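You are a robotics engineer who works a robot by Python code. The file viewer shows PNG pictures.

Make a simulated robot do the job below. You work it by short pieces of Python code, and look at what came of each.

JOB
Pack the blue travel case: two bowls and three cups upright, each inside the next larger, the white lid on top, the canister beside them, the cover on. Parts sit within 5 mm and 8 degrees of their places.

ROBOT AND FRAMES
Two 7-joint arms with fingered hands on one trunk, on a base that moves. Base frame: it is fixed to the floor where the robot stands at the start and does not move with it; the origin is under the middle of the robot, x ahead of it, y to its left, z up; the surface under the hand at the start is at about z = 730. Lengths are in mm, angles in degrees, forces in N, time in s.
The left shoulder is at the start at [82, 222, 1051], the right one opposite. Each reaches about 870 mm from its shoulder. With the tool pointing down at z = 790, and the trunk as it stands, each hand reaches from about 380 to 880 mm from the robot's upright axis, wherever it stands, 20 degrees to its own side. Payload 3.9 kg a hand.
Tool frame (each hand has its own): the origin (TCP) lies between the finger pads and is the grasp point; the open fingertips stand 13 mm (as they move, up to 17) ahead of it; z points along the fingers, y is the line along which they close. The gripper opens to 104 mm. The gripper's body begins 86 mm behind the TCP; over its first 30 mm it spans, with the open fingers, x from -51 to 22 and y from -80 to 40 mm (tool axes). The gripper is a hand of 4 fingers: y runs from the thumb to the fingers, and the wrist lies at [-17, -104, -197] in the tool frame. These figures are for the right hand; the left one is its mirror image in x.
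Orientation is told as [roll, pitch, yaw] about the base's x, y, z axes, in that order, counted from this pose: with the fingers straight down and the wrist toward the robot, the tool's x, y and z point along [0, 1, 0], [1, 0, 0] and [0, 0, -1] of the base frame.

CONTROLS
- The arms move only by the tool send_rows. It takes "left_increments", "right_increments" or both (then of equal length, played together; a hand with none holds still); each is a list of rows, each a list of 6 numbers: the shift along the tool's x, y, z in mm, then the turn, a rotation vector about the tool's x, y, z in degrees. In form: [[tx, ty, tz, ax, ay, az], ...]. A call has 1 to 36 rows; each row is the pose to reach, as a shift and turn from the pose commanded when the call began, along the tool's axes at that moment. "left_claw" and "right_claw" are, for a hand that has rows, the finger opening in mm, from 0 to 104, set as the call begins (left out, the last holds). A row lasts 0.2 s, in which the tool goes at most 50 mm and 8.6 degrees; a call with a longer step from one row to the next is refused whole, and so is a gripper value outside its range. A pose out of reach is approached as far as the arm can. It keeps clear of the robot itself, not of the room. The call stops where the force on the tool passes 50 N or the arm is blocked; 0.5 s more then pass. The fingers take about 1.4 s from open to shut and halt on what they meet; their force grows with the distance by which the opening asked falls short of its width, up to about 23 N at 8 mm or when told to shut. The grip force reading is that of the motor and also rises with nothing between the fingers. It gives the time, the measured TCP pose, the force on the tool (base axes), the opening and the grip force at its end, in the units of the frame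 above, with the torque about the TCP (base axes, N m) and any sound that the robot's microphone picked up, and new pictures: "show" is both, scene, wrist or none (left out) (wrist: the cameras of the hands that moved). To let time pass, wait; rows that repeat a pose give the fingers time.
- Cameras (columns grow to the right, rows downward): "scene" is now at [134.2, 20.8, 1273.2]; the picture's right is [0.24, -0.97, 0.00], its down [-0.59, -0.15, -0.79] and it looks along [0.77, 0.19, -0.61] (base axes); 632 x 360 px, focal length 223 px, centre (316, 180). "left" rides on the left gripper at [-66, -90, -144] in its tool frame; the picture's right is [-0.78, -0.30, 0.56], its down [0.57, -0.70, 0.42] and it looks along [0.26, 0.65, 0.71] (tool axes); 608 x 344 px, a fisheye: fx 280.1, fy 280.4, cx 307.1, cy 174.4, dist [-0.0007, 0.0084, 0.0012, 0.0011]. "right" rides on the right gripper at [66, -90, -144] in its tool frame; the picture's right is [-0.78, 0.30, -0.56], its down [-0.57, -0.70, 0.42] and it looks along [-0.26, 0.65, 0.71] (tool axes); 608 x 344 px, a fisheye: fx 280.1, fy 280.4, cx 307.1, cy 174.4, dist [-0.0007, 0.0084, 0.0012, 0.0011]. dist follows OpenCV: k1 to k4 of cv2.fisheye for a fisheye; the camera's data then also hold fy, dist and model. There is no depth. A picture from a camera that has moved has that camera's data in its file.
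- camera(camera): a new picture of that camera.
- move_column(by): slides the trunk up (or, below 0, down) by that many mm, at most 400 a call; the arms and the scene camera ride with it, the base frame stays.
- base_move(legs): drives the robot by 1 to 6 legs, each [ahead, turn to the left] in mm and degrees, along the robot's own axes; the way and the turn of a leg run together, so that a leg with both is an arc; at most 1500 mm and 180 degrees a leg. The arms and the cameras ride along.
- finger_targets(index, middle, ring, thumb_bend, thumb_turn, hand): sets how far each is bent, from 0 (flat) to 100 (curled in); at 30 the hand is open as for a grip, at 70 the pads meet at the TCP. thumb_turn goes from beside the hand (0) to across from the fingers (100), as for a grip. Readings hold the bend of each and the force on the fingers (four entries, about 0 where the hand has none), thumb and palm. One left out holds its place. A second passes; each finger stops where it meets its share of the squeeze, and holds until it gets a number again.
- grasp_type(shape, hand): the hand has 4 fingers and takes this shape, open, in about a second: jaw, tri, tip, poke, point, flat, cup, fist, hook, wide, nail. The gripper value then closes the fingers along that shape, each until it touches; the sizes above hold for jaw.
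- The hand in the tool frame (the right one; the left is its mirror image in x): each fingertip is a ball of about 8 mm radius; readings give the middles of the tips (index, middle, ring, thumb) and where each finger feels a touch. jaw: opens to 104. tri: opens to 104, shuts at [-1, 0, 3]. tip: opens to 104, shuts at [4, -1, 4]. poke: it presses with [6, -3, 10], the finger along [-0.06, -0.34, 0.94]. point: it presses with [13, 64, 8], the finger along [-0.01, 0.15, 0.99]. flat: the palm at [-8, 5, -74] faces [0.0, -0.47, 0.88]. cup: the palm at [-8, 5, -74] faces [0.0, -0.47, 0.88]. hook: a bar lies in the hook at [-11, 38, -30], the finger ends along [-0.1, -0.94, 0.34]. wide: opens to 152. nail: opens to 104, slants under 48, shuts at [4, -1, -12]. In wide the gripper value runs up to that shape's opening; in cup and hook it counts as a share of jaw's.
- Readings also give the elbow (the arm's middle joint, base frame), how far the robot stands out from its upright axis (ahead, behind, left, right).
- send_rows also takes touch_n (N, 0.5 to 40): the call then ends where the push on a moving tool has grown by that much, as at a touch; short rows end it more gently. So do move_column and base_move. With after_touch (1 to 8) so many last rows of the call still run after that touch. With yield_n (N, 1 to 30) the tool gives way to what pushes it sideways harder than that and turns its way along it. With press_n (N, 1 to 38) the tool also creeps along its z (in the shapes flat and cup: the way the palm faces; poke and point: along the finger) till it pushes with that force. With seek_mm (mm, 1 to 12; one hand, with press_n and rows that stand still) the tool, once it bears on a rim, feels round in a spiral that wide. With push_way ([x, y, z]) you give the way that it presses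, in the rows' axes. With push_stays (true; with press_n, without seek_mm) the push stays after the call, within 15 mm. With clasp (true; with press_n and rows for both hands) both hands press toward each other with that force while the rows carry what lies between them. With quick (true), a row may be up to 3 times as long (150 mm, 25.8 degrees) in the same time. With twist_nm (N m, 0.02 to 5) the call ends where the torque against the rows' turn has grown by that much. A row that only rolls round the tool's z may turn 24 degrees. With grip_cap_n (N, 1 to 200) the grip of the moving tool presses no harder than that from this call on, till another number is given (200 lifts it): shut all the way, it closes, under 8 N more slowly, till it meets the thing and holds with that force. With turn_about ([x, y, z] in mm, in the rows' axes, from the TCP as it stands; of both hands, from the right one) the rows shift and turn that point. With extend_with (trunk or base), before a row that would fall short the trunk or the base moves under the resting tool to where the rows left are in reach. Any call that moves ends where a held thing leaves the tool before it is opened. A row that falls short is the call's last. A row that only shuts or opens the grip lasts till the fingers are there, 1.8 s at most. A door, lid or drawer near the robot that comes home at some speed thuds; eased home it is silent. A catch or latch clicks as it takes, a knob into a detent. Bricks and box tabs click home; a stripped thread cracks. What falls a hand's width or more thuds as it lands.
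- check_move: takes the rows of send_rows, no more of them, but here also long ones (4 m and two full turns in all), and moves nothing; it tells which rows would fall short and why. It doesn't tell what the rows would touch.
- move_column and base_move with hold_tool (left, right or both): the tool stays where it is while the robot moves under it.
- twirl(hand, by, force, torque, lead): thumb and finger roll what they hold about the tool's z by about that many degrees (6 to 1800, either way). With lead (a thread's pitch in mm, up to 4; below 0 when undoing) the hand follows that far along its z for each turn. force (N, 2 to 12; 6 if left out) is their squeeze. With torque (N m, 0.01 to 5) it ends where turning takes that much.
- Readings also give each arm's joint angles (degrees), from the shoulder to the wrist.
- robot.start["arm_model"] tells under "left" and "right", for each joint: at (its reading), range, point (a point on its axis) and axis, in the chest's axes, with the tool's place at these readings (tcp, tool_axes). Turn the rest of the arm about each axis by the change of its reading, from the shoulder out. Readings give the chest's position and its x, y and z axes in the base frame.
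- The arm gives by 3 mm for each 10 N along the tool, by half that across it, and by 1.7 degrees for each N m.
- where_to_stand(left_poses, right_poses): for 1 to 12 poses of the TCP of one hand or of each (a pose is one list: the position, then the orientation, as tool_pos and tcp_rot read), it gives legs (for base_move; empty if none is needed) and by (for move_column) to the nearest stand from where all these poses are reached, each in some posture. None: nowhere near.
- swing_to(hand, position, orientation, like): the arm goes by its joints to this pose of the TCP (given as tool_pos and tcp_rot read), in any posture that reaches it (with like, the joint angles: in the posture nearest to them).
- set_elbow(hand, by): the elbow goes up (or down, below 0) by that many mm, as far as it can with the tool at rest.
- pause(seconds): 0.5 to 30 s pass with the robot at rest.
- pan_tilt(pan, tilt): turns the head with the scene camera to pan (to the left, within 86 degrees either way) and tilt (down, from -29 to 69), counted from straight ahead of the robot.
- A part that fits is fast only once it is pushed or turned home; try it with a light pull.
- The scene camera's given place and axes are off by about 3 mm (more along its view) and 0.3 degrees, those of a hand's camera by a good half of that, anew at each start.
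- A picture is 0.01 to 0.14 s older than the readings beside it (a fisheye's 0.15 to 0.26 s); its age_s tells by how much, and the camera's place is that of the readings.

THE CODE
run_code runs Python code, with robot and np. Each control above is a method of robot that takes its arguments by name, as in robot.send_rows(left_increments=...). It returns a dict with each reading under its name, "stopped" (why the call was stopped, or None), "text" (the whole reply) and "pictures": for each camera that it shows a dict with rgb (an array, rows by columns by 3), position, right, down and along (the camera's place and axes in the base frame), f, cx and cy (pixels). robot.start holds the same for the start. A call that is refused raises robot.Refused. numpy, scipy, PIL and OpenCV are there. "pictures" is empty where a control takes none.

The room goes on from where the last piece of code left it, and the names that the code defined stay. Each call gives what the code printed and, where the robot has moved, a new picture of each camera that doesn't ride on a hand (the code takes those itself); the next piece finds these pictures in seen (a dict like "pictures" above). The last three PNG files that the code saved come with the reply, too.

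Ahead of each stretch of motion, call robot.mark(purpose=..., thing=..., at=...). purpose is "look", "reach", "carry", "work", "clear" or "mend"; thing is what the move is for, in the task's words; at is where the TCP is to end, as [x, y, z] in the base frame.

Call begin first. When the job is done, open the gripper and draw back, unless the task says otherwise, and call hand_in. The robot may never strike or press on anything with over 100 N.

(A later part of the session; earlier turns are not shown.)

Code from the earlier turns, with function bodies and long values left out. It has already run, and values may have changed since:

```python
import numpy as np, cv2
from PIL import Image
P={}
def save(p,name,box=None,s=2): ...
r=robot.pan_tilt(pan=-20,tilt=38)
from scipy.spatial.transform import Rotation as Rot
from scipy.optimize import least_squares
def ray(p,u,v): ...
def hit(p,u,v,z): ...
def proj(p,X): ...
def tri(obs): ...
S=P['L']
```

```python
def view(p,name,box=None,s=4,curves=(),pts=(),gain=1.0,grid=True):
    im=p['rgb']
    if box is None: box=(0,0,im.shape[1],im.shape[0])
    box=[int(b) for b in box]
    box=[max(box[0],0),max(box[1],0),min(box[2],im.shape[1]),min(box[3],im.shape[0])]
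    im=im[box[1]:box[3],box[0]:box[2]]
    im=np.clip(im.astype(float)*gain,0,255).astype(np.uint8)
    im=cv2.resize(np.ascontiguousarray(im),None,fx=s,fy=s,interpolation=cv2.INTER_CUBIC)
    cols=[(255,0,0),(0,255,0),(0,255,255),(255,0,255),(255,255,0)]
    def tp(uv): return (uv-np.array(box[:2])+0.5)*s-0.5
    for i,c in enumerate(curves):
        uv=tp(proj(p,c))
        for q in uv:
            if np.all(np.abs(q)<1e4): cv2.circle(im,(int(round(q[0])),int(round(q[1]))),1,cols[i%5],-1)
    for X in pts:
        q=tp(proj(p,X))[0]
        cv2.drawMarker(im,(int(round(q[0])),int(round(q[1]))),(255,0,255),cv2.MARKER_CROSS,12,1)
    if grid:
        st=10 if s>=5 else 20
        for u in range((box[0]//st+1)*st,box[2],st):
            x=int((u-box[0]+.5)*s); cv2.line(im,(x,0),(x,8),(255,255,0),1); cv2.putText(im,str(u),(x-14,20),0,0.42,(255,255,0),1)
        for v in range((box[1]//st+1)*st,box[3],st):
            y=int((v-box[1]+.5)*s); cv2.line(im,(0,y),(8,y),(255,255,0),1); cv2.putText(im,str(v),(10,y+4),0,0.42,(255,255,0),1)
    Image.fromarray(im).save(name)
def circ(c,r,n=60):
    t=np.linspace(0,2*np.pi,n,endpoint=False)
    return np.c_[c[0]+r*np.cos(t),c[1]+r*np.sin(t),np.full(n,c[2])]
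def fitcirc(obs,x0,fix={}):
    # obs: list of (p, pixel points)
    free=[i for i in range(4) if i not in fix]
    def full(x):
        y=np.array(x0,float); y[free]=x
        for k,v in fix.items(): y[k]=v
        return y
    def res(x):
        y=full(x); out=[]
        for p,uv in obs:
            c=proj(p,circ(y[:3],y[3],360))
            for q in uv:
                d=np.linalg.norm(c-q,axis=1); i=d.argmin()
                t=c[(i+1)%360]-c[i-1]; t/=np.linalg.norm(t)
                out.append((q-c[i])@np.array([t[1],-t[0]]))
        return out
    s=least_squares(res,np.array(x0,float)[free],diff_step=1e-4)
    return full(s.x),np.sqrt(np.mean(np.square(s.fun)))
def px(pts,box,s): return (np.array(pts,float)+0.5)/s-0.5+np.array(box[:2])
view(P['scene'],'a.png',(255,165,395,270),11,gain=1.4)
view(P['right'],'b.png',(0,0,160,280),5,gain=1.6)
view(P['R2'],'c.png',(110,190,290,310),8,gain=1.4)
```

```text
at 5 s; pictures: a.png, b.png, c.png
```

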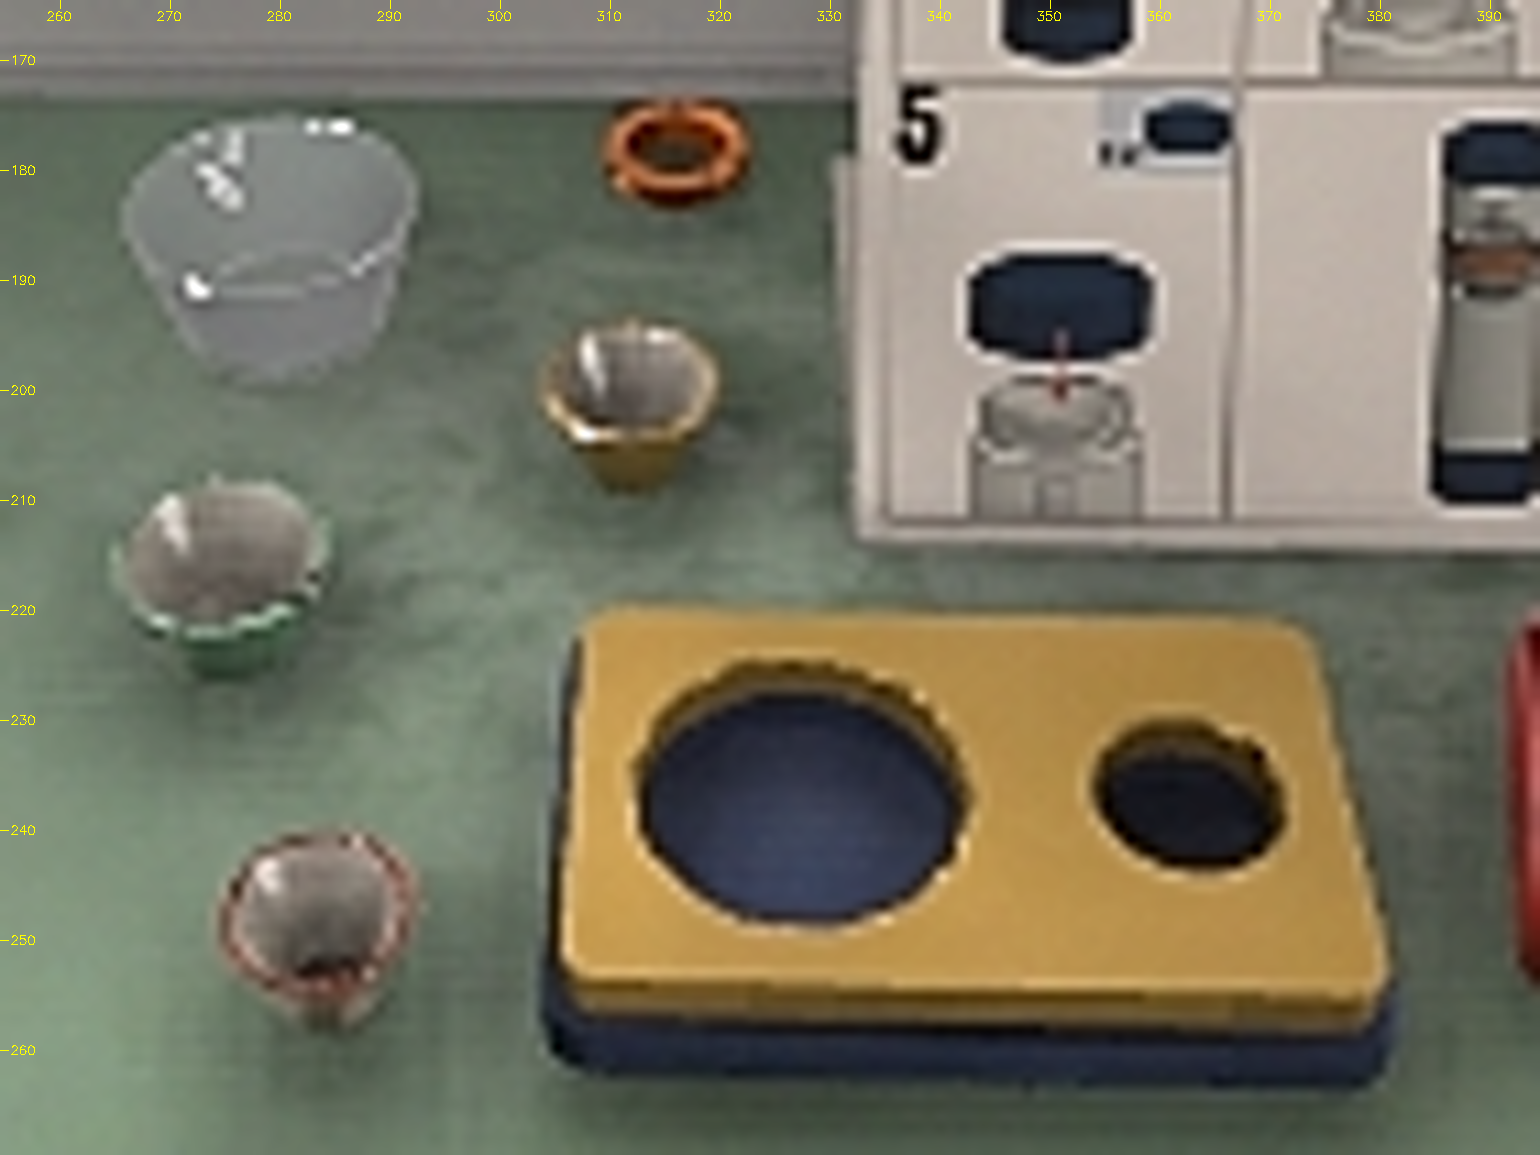

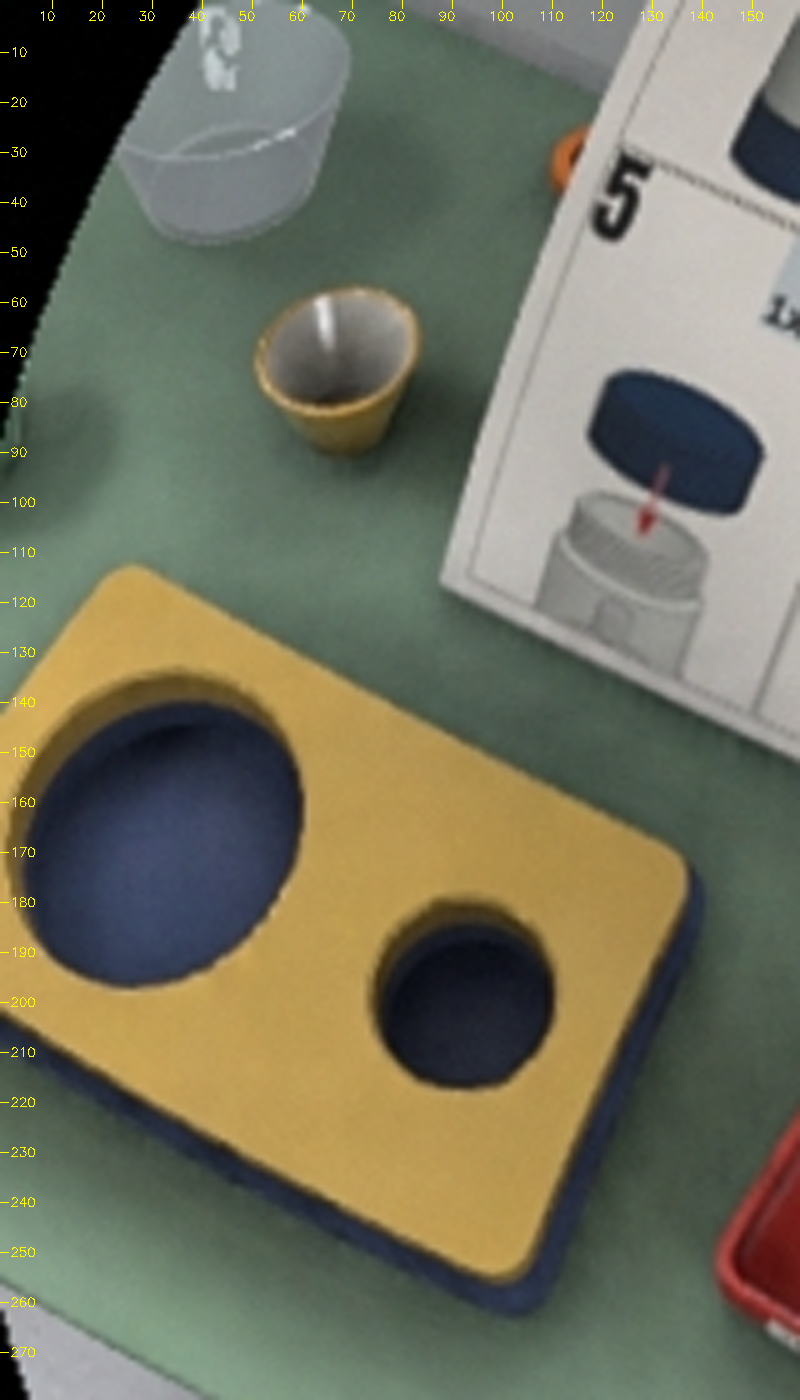

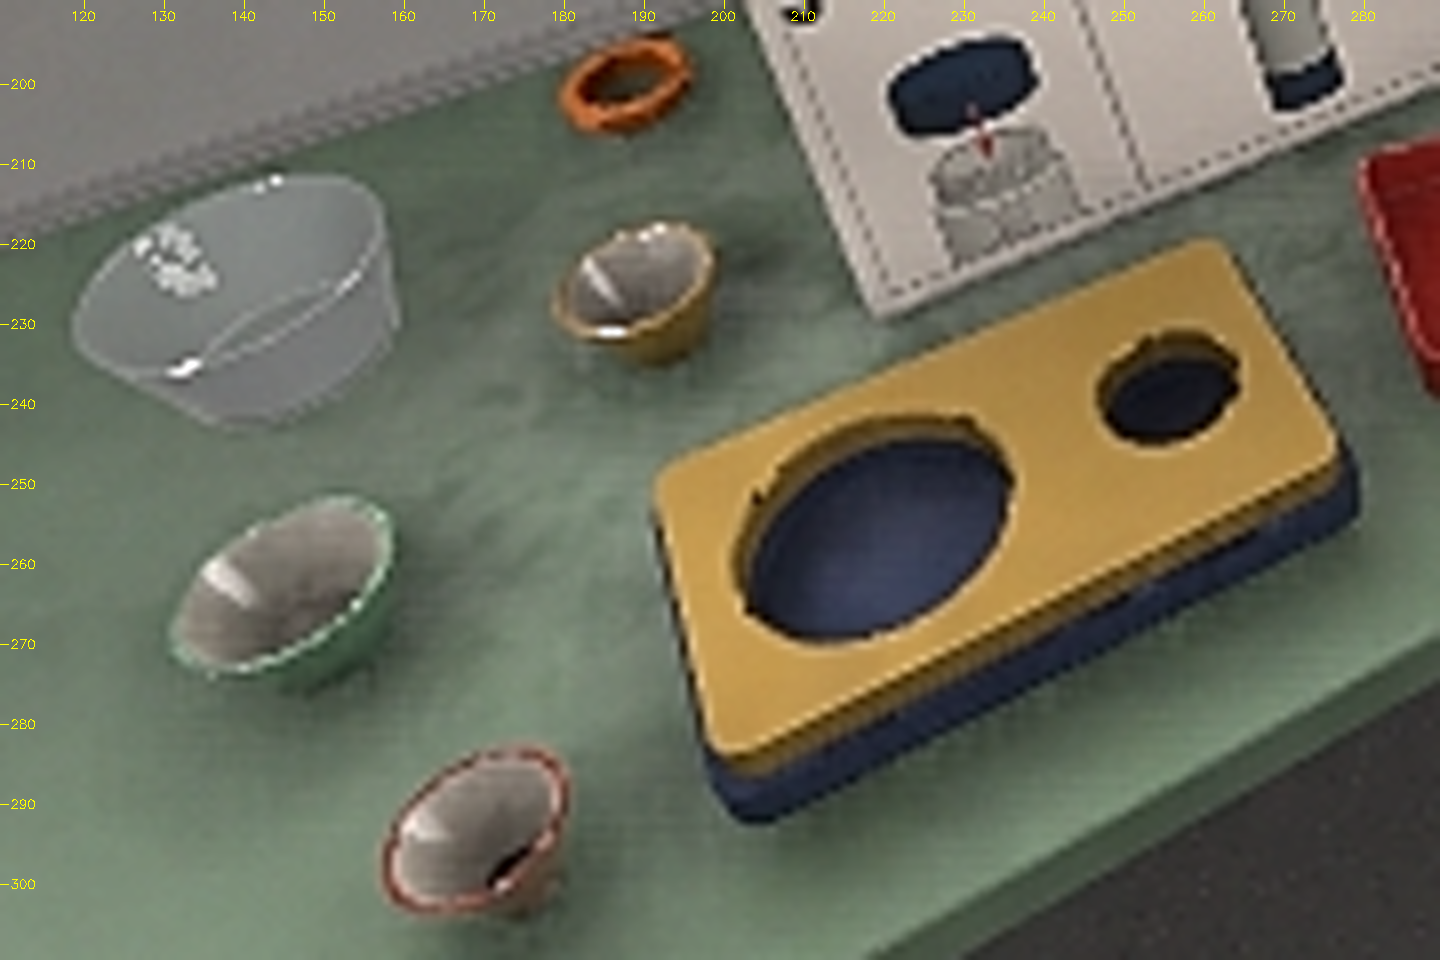

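```python
bS=((255,165),11); bL=((300,90),5); bR=((0,0),5); bR2=((110,190),8)
def o(p,b,pts): return (P[p],px(pts,*b))
F={}
F['glass']=fitcirc([o('scene',bS,[(122,215),(170,150),(290,117),(380,140),(418,195),(380,255),(250,293),(160,272)]),
  o('left',bL,[(80,520),(110,435),(170,378),(235,363),(300,385),(332,450),(318,540),(260,605),(180,632),(110,600)]),
  o('right',bR,[(350,60),(325,108),(250,145),(180,159),(125,150),(320,12)]),
  o('R2',bR2,[(72,325),(120,245),(220,192),(320,173),(380,205),(360,275),(250,343),(130,375)])],[680,280,785,42])
F['glassfoot']=fitcirc([o('scene',bS,[(280,385),(210,370),(350,365),(300,253),(230,272)]),
  o('left',bL,[(182,555),(210,490),(280,455),(330,472),(353,530),(325,600),(265,632),(205,615)]),
  o('right',bR,[(210,243),(160,228),(280,225),(250,125),(185,150)])],[680,280,730,30])
F['green']=fitcirc([o('scene',bS,[(113,565),(150,503),(230,479),(305,500),(333,550),(300,610),(215,637),(140,618)]),
  o('left',bL,[(409,800),(440,728),(520,688),(590,715),(616,785),(585,860),(505,904),(435,872)]),
  o('R2',bR2,[(170,635),(220,555),(340,495),(396,545),(340,628),(230,680)])],[550,250,760,28])
F['yellow']=fitcirc([o('scene',bS,[(541,385),(570,338),(635,320),(700,340),(720,380),(690,428),(620,445),(560,425)]),
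  o('left',bL,[(528,375),(555,310),(620,282),(680,305),(698,355),(672,418),(605,447),(548,425)]),
  o('right',bR,[(254,365),(285,308),(360,286),(410,305),(420,345),(385,397),(315,420),(268,402)]),
  o('R2',bR2,[(555,300),(590,245),(670,221),(717,265),(680,315),(605,340)])],[640,160,765,25])
F['red']=fitcirc([o('scene',bS,[(218,920),(250,855),(325,830),(395,850),(419,905),(390,970),(310,1000),(245,978)]),
  o('left',bL,[(826,990),(850,922),(920,891),(985,915),(1006,975),(980,1048),(910,1080),(848,1053)]),
  o('R2',bR2,[(381,870),(420,790),(520,744),(572,790),(535,870),(440,916)])],[440,180,765,23])
F['well']=fitcirc([o('scene',bS,[(634,780),(680,695),(790,660),(910,695),(970,795),(930,885),(815,927),(690,885)]),
  o('left',bL,[(951,545),(990,440),(1100,398),(1205,440),(1249,555),(1205,660),(1100,701),(995,658)]),
  o('right',bR,[(6,860),(55,740),(180,669),(275,715),(305,810),(250,935),(130,988),(35,945)]),
  o('R2',bR2,[(732,570),(780,465),(910,413),(995,440),(1016,490),(960,590),(830,645),(755,620)])],[500,70,765,40])
F['well2']=fitcirc([o('scene',bS,[(1090,785),(1115,735),(1170,717),(1250,740),(1288,810),(1265,855),(1205,872),(1125,845)]),
  o('left',bL,[(1210,275),(1230,228),(1280,211),(1340,240),(1362,300),(1340,348),(1295,362),(1232,332)]),
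  o('right',bR,[(367,1000),(395,925),(465,895),(530,920),(556,995),(530,1062),(460,1090),(393,1065)]),
  o('R2',bR2,[(1095,400),(1120,352),(1185,330),(1241,375),(1215,425),(1150,446)])],[520,-20,765,22])
for k,v in F.items(): print(k,v[0],round(v[1],2))
print('card corner',tri([(P['scene'],*px([857,540],*bS)),(P['left'],*px([850,318],*bL)),(P['right'],*px([440,583],*bR)),(P['R2'],*px([878,320],*bR2))]))
```

```text
glass [711.4 297.  783.   47.3] 1.31
glassfoot [713.9 295.2 733.5  33.4] 0.95
green [576.5 260.4 764.1  31.1] 1.59
yellow [672.9 166.3 767.2  27.9] 1.05
red [471.1 192.2 764.   24.4] 1.76
well [537.8  87.  763.7  42.9] 1.46
well2 [558.4  -9.2 765.8 -24.5] 1.1
card corner (array([651.3,  93.7, 734.7]), [array([-0. , -0.6]), array([-1.2,  1.7]), array([-1.2,  1.6]), array([ 1.1, -1. ])])
at 5 s; pictures: none, as the robot has not moved
```

```python
view(P['scene'],'a.png',(200,70,480,230),5.5)
view(P['left'],'b.png',(120,0,480,240),4)
```

```text
at 5 s; pictures: a.png, b.png
```

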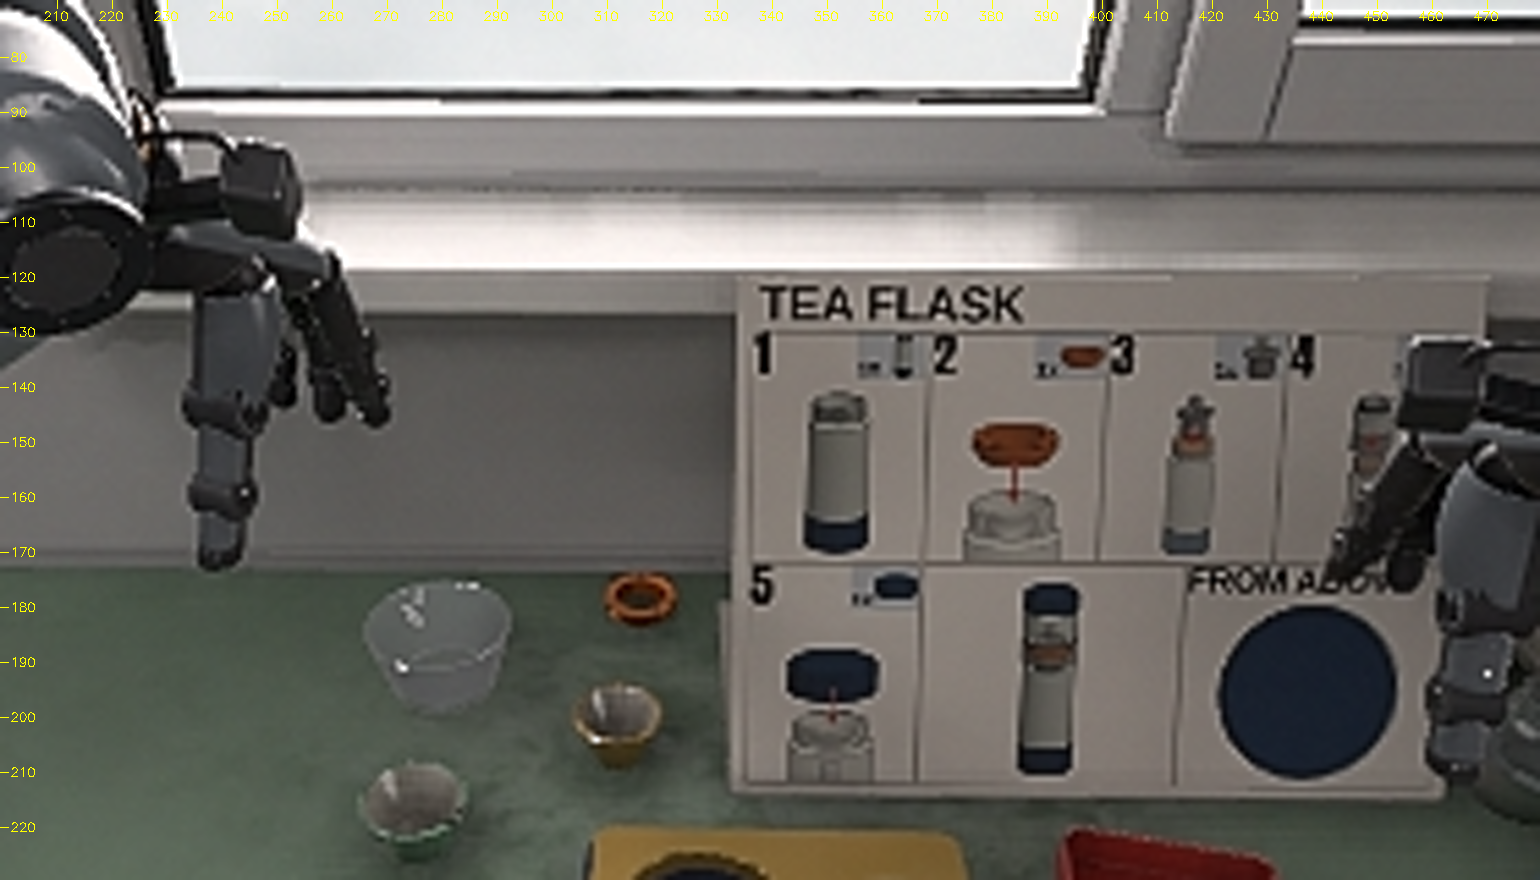

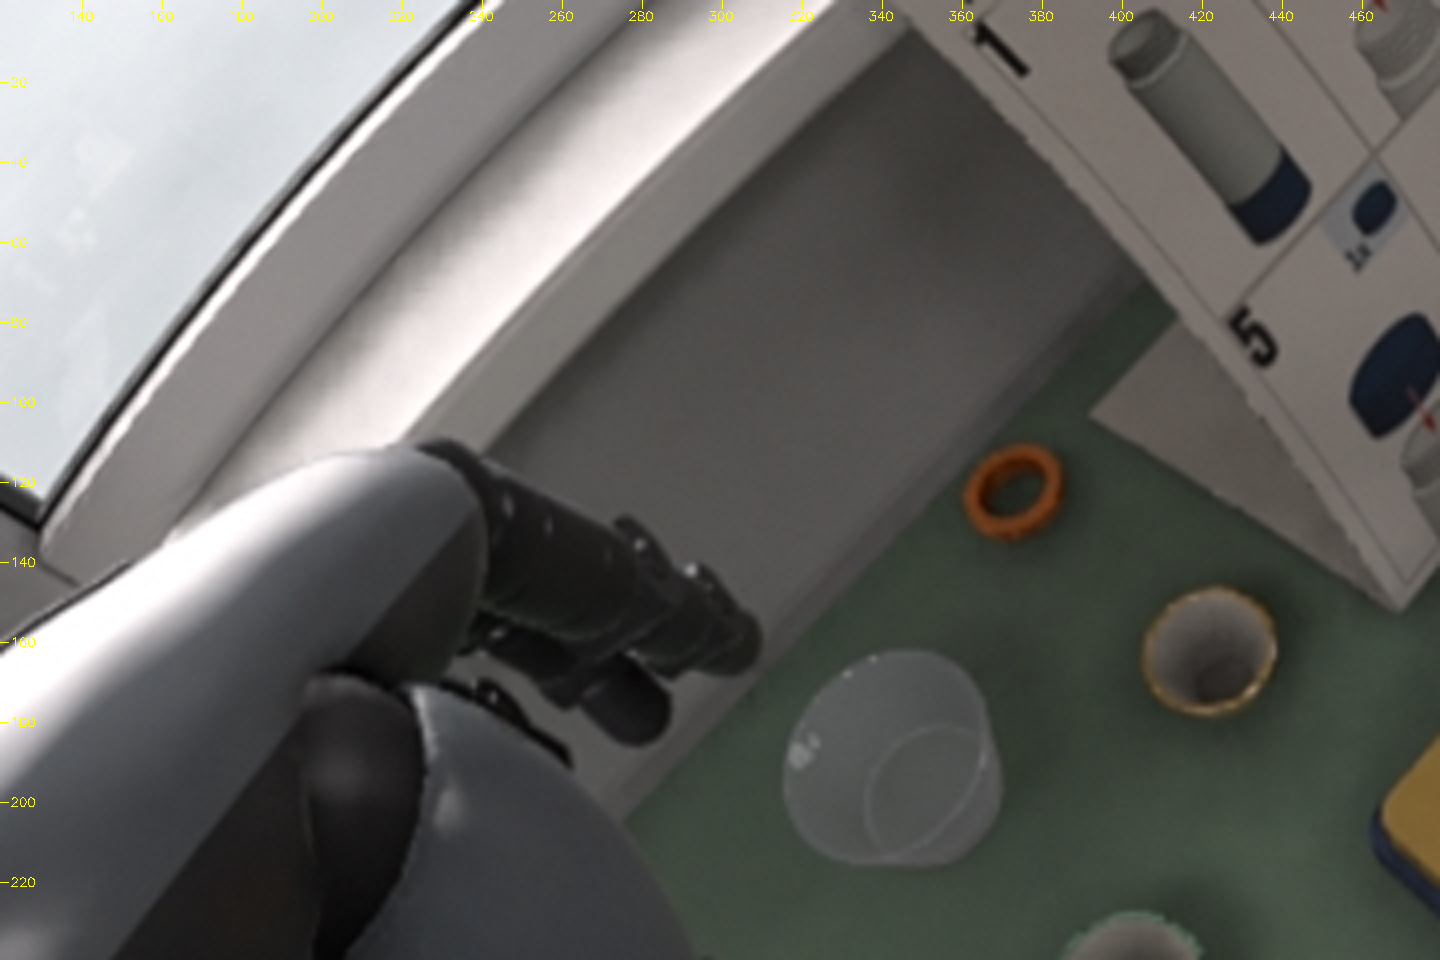

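```python
def plane(p,a,b):
    n=np.cross(ray(p,*a),ray(p,*b)); n/=np.linalg.norm(n); return n,n@p['position']
TA=np.radians(13.4); U=np.array([np.cos(TA),np.sin(TA),0]); W=np.array([-np.sin(TA),np.cos(TA),0])
def line2(p1,a1,p2,a2):
    # line along W: intersect in the u-z plane
    d1=ray(p1,*a1); d2=ray(p2,*a2); o1=p1['position'];o2=p2['position']
    A=np.array([[d1@U,-d2@U],[d1[2],-d2[2]]]); t=np.linalg.solve(A,[(o2-o1)@U,(o2-o1)[2]])
    X=o1+t[0]*d1; return X@U,X[2]
bl=((120,0),4)
print('sill top edge',line2(P['scene'],(300,118.3),P['left'],px([600,222],*bl)))
print('sill bot edge',line2(P['scene'],(300,126.3),P['left'],px([700,225],*bl)))
print('table back',line2(P['scene'],(300,173),P['left'],px([900,525],*bl)))
print('card TL',tri([(P['scene'],333.7,120),(P['R2'],180,131.5),(P['L'],1478/2.5,455/2.5)]))
print('card 1',tri([(P['scene'],338.5,134.5),(P['left'],*px([1000,52],*bl))]))
R0=np.array([[0,1,0],[1,0,0],[0,0,-1]],float).T
def Rof(rpy): return Rot.from_euler('xyz',rpy,degrees=True).as_matrix()@R0
def rpyof(R): return Rot.from_matrix(R@R0.T).as_euler('xyz',degrees=True)
ST={'r':robot.start}
def pose(h):
    r=ST['r']; return np.array(r[h+'_tool_pos'],float),Rof(r[h+'_tcp_rot'])
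def asR(x):
    x=np.array(x,float); return x if x.shape==(3,3) else Rof(x)
def pathposes(h,wps,step=40,astep=7.5,n=None,ease=True,rnd=25):
    p,R=pose(h); ps=[p];Rs=[R]
    for q,o_ in wps:
        ps.append(np.array(q,float)); Rs.append(Rs[-1] if o_ is None else asR(o_))
    dp=[];dr=[]
    for i in range(len(ps)-1):
        rv=Rot.from_matrix(Rs[i].T@Rs[i+1]).as_rotvec()
        L=max(np.linalg.norm(ps[i+1]-ps[i])/step,np.degrees(np.linalg.norm(rv))/astep,1e-3)
        m=max(2,int(L*40))
        for k in range(m):
            t=k/m; dp.append(ps[i]+(ps[i+1]-ps[i])*t); dr.append(Rs[i]@Rot.from_rotvec(rv*t).as_matrix())
    dp.append(ps[-1]);dr.append(Rs[-1]); dp=np.array(dp)
    N=len(dp)
    if rnd and len(ps)>2:
        sm=dp.copy()
        for i in range(N):
            w=min(rnd,i,N-1-i); sm[i]=dp[i-w:i+w+1].mean(0)
        dp=sm
    L=N/40
    if n is None: n=max(1,int(np.ceil(L+(1 if ease and L>1.5 else 0))))
    if ease and n>=3:
        w=np.ones(n); w[0]=0.55; w[-1]=0.45
    else: w=np.ones(n)
    idx=np.round(np.cumsum(w)/w.sum()*(N-1)).astype(int)
    return [(dp[i],dr[i]) for i in idx]
def torows(h,poses):
    p,R=pose(h)
    return [list(map(float,np.r_[R.T@(q-p),np.degrees(Rot.from_matrix(R.T@Q).as_rotvec())])) for q,Q in poses]
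def rep(r,hs=('left','right')):
    print('t',r['time'],'stopped:',r['stopped'])
    for h in hs:
        print(' ',h,r[h+'_tool_pos'],r[h+'_tcp_rot'],'F',r[h+'_wrist_force'],'w',r[h+'_width'],'ff',r[h+'_finger forces'],'\n    tips',r[h+'_fingertips'],'J',r[h+'_joint angles'],'elb',r[h+'_elbow'])
    ks=set(robot.start.keys())
    extra=[l for l in r['text'].split('\n') if l.split(':')[0] not in ks]
    if extra: print('  ',extra)
def mkrows(left=None,right=None,step=40,astep=7.5,hold=0,**kw):
    w={h:v for h,v in (('left',left),('right',right)) if v is not None}
    n=max(len(pathposes(h,v,step,astep,**kw)) for h,v in w.items())
    out={}
    for h,v in w.items():
        rows=torows(h,pathposes(h,v,step,astep,n=n,**kw)); out[h+'_increments']=rows+[rows[-1]]*hold
    return out
def go(left=None,right=None,step=40,astep=7.5,hold=0,rnd=25,ease=True,quiet=False,**kw):
    a=mkrows(left,right,step,astep,hold,rnd=rnd,ease=ease)
    r=robot.send_rows(**a,**kw); ST['r']=r
    if not quiet: rep(r,[h for h,v in (('left',left),('right',right)) if v is not None])
    return r
def chk(left=None,right=None,**kw):
    r=robot.check_move(**mkrows(left,right,**kw)); print(r['text'][:900]); return r
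def cam(c,key=None):
    r=robot.camera(camera=c); p=r['pictures'][c]
    if key: P[key]=p
    return p
chk(left=[([712,296,850],[0,0,15])],right=[([520,-470,1040],[0,0,-35])])
```

```text
sill top edge (np.float64(884.2955027253412), np.float64(968.3687010555525))
sill bot edge (np.float64(856.1520621646903), np.float64(951.1379134445344))
table back (np.float64(910.924193891183), np.float64(713.2077615789724))
card TL (array([ 726.2,  115.4, 1026.9]), [array([ 0.8, -0.5]), array([-0.6,  0.1]), array([-1.1,  0.6])])
card 1 (array([773.5, 107.3, 961.4]), [array([ 0.1, -0.5]), array([0.6, 1.1])])
every row is in reach
left fingertips at the last pose, as now bent (base frame): [[771.0, 299.0, 847.0], [766.0, 321.0, 846.0], [760.0, 344.0, 850.0], [653.0, 280.0, 849.0]]
right fingertips at the last pose, as now bent (base frame): [[576.0, -494.0, 1037.0], [563.0, -513.0, 1036.0], [549.0, -532.0, 1040.0], [471.0, -435.0, 1039.0]]
at 5 s; pictures: scene
```

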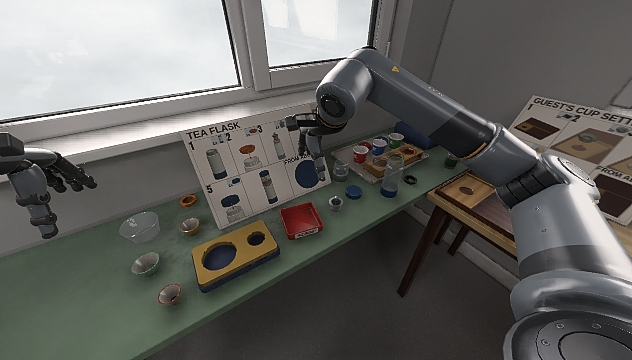

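```python
robot.mark(purpose="reach",thing="glass bowl",at=[712,296,835])
r=robot.grasp_type(shape='tri',hand='left'); ST['r']=r; rep(r,['left'])
r=go(left=[([690,292,900],[0,0,12]),([712,296,835],[0,0,13])],right=[([520,-470,1030],[0,0,-60])],show='both')
P['l1']=cam('left'); P['r1']=cam('right'); P['s1']=cam('scene')
view(P['l1'],'a.png',None,2.5,curves=[circ(F['glass'][0][:3],F['glass'][0][3])])
view(P['r1'],'b.png',None,2.5,gain=1.3)
view(P['s1'],'c.png',(300,80,560,240),6,gain=1.3)
```

```text
t 6.0 stopped: None
  left [542.9, 270.7, 997.7] [0.1, 0.0, 0.0] F [0.1, 1.2, 0.2] w 103.7 ff [0.0, 0.0, 0.0, 0.0, 0.1, 0.0] 
    tips [[-12.0, 58.9, 2.9], [11.5, 59.7, 4.3], [30.3, -7.0, -51.1], [0.2, -60.3, 1.1]] J [36.9, 68.6, -8.9, 126.2, 64.0, -96.8, 46.5] elb [216.0, 474.3, 992.2]
t 8.2 stopped: None
  left [712.0, 294.5, 833.8] [-0.1, 0.0, 12.8] F [0.0, 0.9, -0.2] w 103.6 ff [0.0, 0.1, 0.0, 0.1, 0.0, 0.1] 
    tips [[-12.0, 58.9, 2.9], [11.5, 59.7, 4.3], [29.6, -7.4, -54.5], [0.2, -60.3, 1.1]] J [46.8, 50.2, -35.3, 87.4, 39.4, -75.7, 47.1] elb [287.2, 403.9, 947.1]
  right [519.8, -471.5, 1030.2] [0.0, -0.1, -60.0] F [0.1, -0.2, 0.6] w 103.7 ff [0.0, 0.0, 0.0, 0.0, 0.0, 0.0] 
    tips [[12.2, 59.3, 3.6], [-11.2, 59.6, 3.6], [-34.4, 59.5, 0.2], [-0.1, -60.1, 0.7]] J [48.5, 98.4, -22.8, 94.1, -112.4, 99.9, -114.6] elb [144.1, -495.7, 1124.4]
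   ["left joints allow a turn about the tool's z of: [90.0, -90.0]", "right joints allow a turn about the tool's z of: [20.0, -50.0]"]
at 8 s; pictures: scene, a.png, b.png, c.png
```

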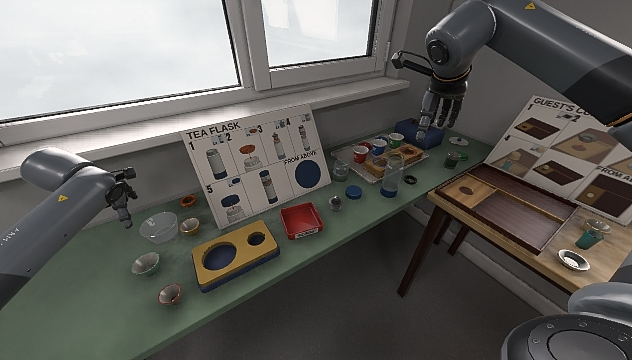

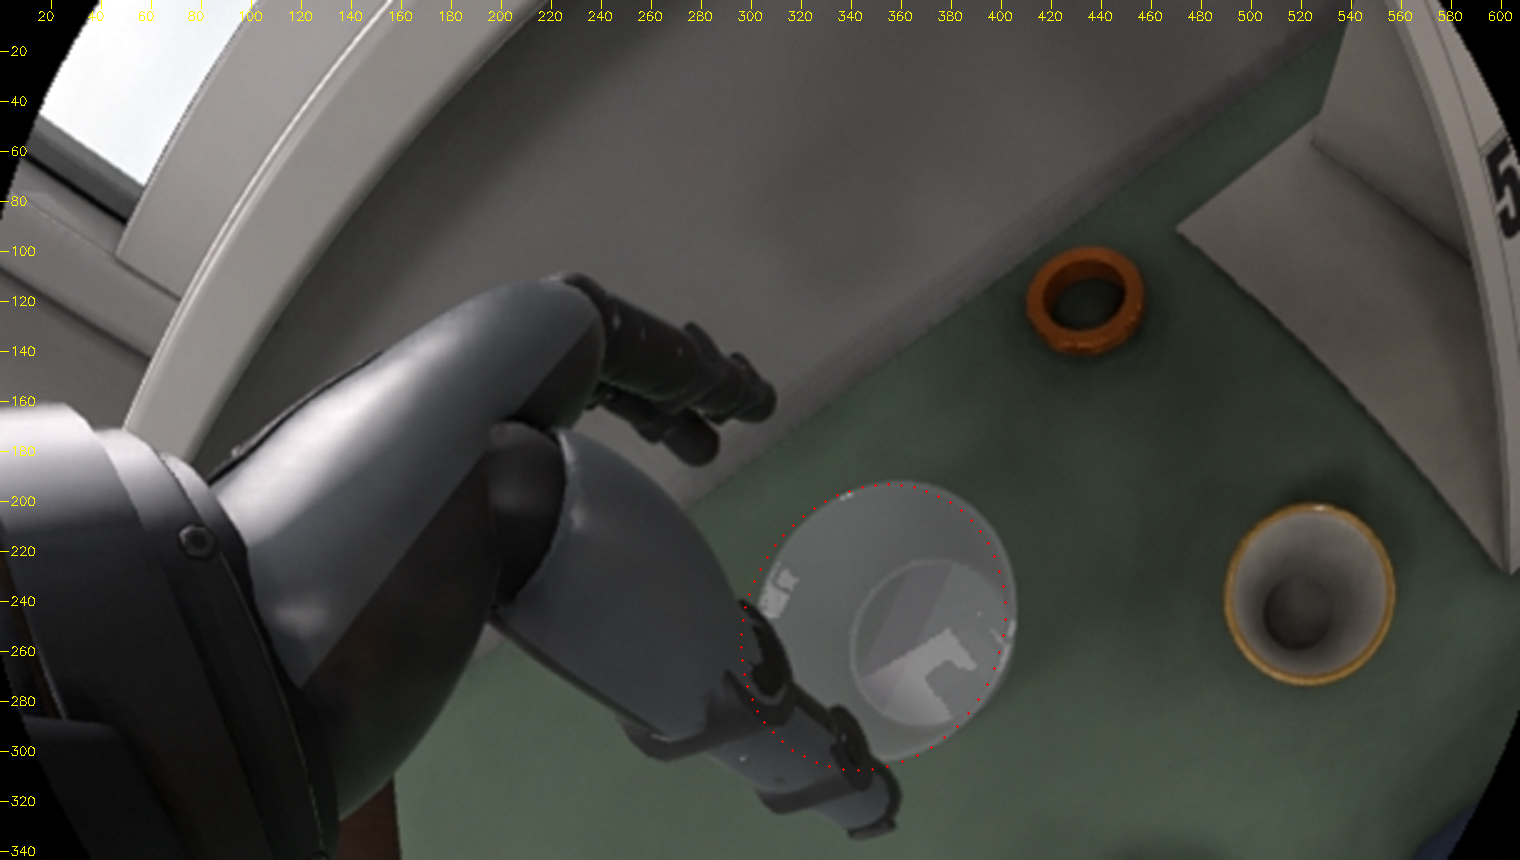

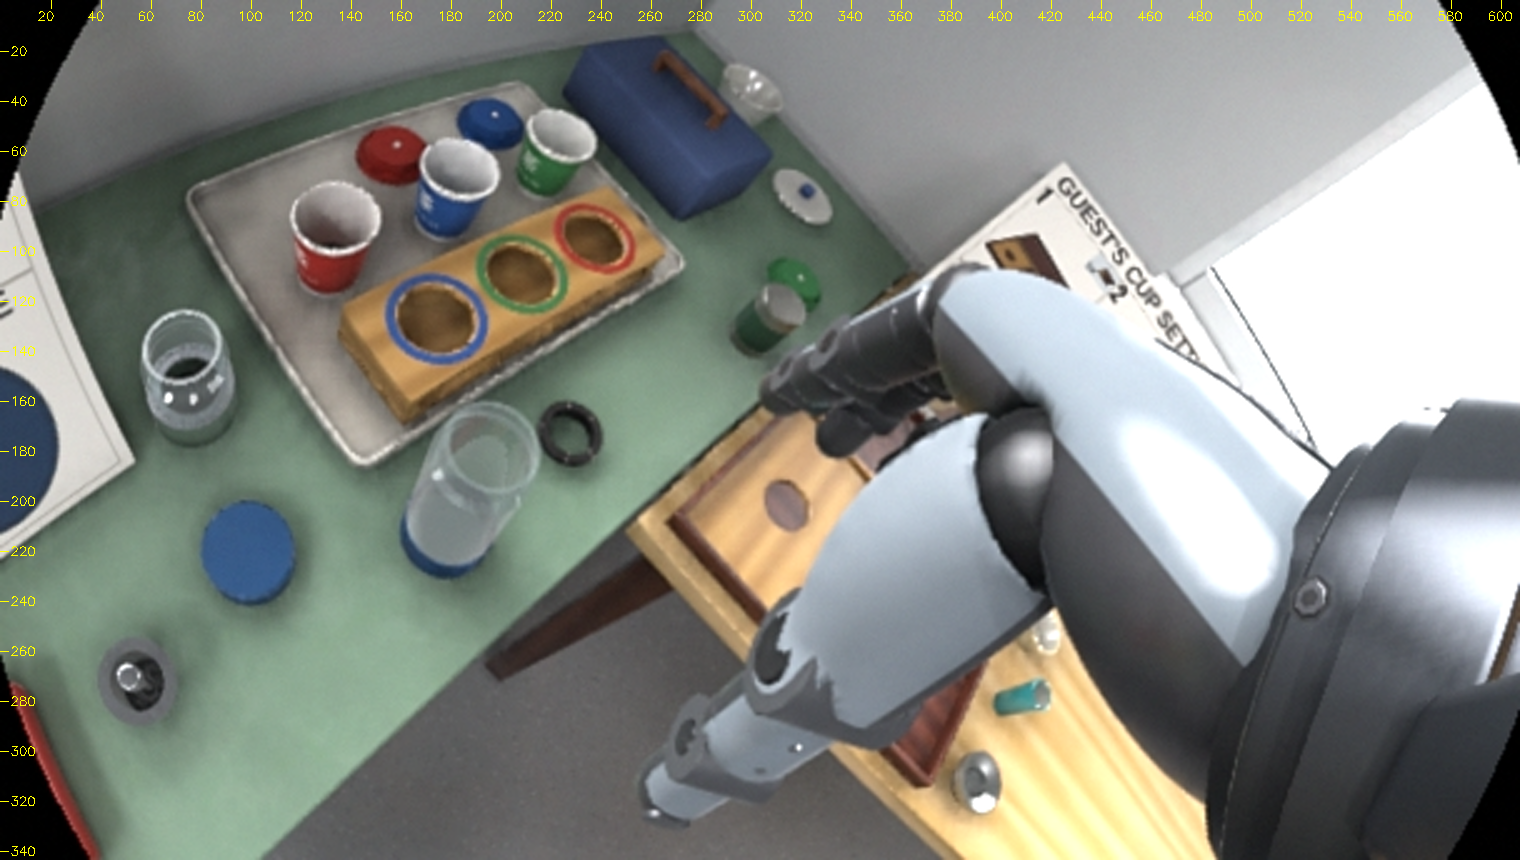

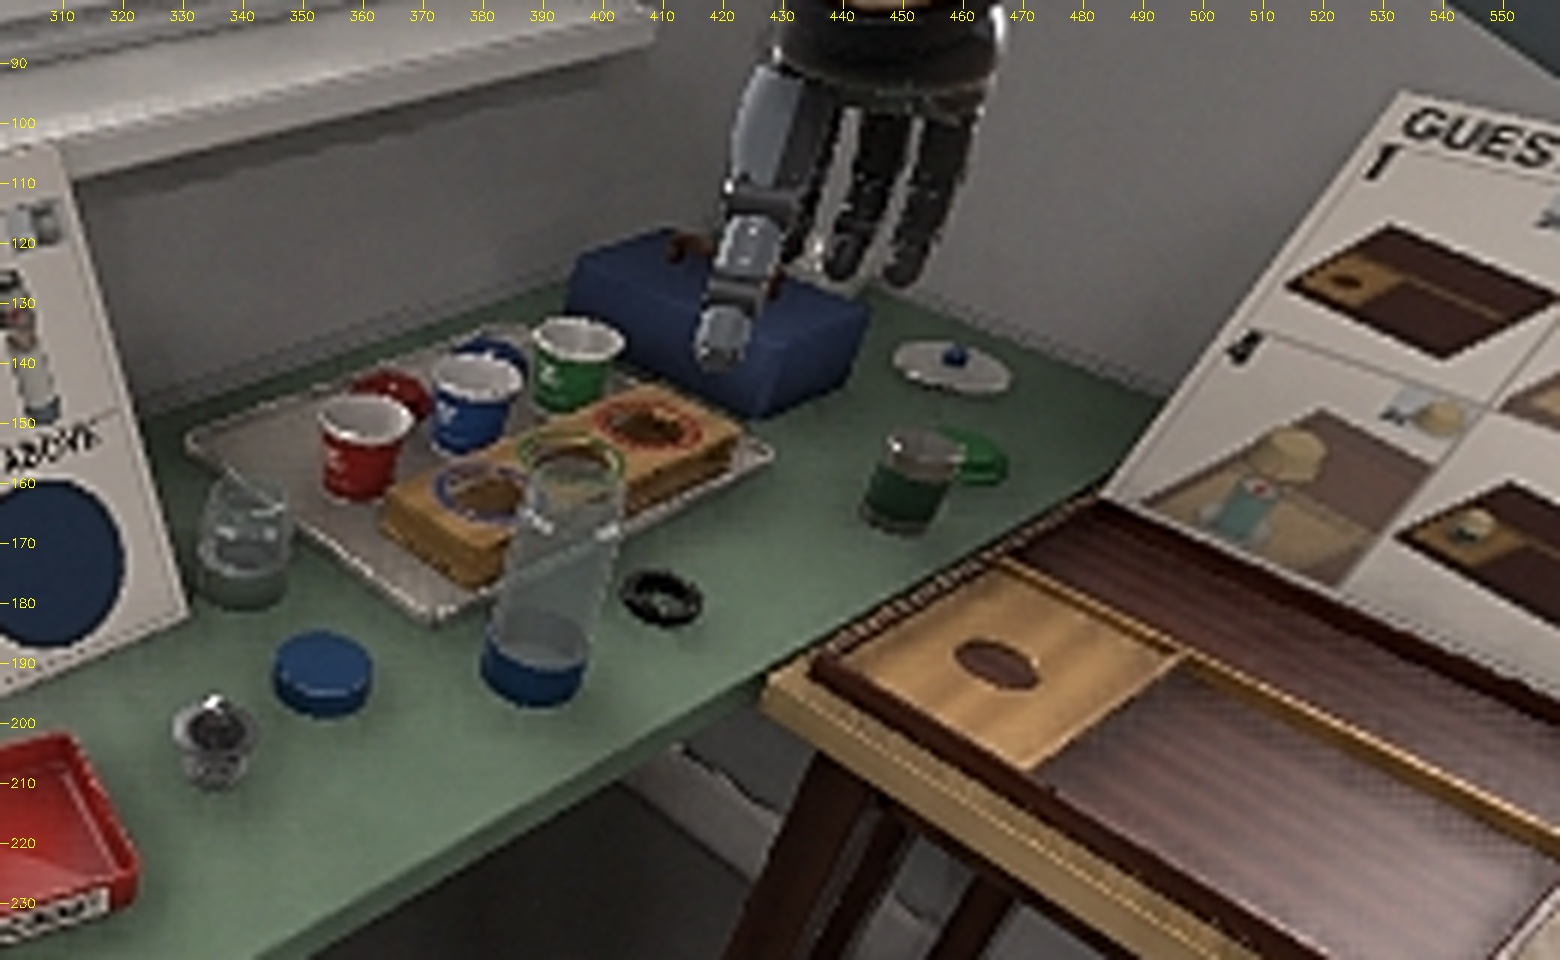

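```python
view(P['r1'],'a.png',(210,0,400,160),8,gain=1.3)
view(P['l1'],'b.png',(280,170,580,330),5,gain=1.5)
view(P['s1'],'c.png',(120,195,220,310),10,gain=1.4)
for n,(u,v),z in [('white bowl',(300,33),780),('lid',(321,78),738),('knob',(323,75),755),('canister top',(313,121),790),('handle a',(265,22),830),('handle b',(288,45),830),('table corner',(277,12),730),('table front end',(366,108),730)]:
    X=hit(P['r1'],u,v,z); print(n,X,'u,w',round(X@U),round(X@W))
print(tri([(P['r1'],323,76),(P['s1'],458.8,138.8)]))
print(tri([(P['r1'],313,121),(P['s1'],453.8,155)]))
```

```text
white bowl [  991.4 -1033.9   780. ] u,w 725 -1236
lid [  836.9 -1043.9   738. ] u,w 572 -1209
knob [  835.3 -1036.1   755. ] u,w 572 -1201
canister top [ 686.6 -832.6  790. ] u,w 475 -969
handle a [ 970.4 -845.3  830. ] u,w 748 -1047
handle b [ 884.2 -866.3  830. ] u,w 659 -1048
table corner [ 1162.8 -1084.1   730. ] u,w 880 -1324
table front end [  704.9 -1183.    730. ] u,w 412 -1314
(array([  839.4, -1051.2,   744.3]), [array([ 0.2, -0.1]), array([-0.1,  0.1])])
(array([ 692.1, -850.8,  776.2]), [array([ 0.4, -0.1]), array([-0.2,  0.1])])
at 8 s; pictures: a.png, b.png, c.png
```

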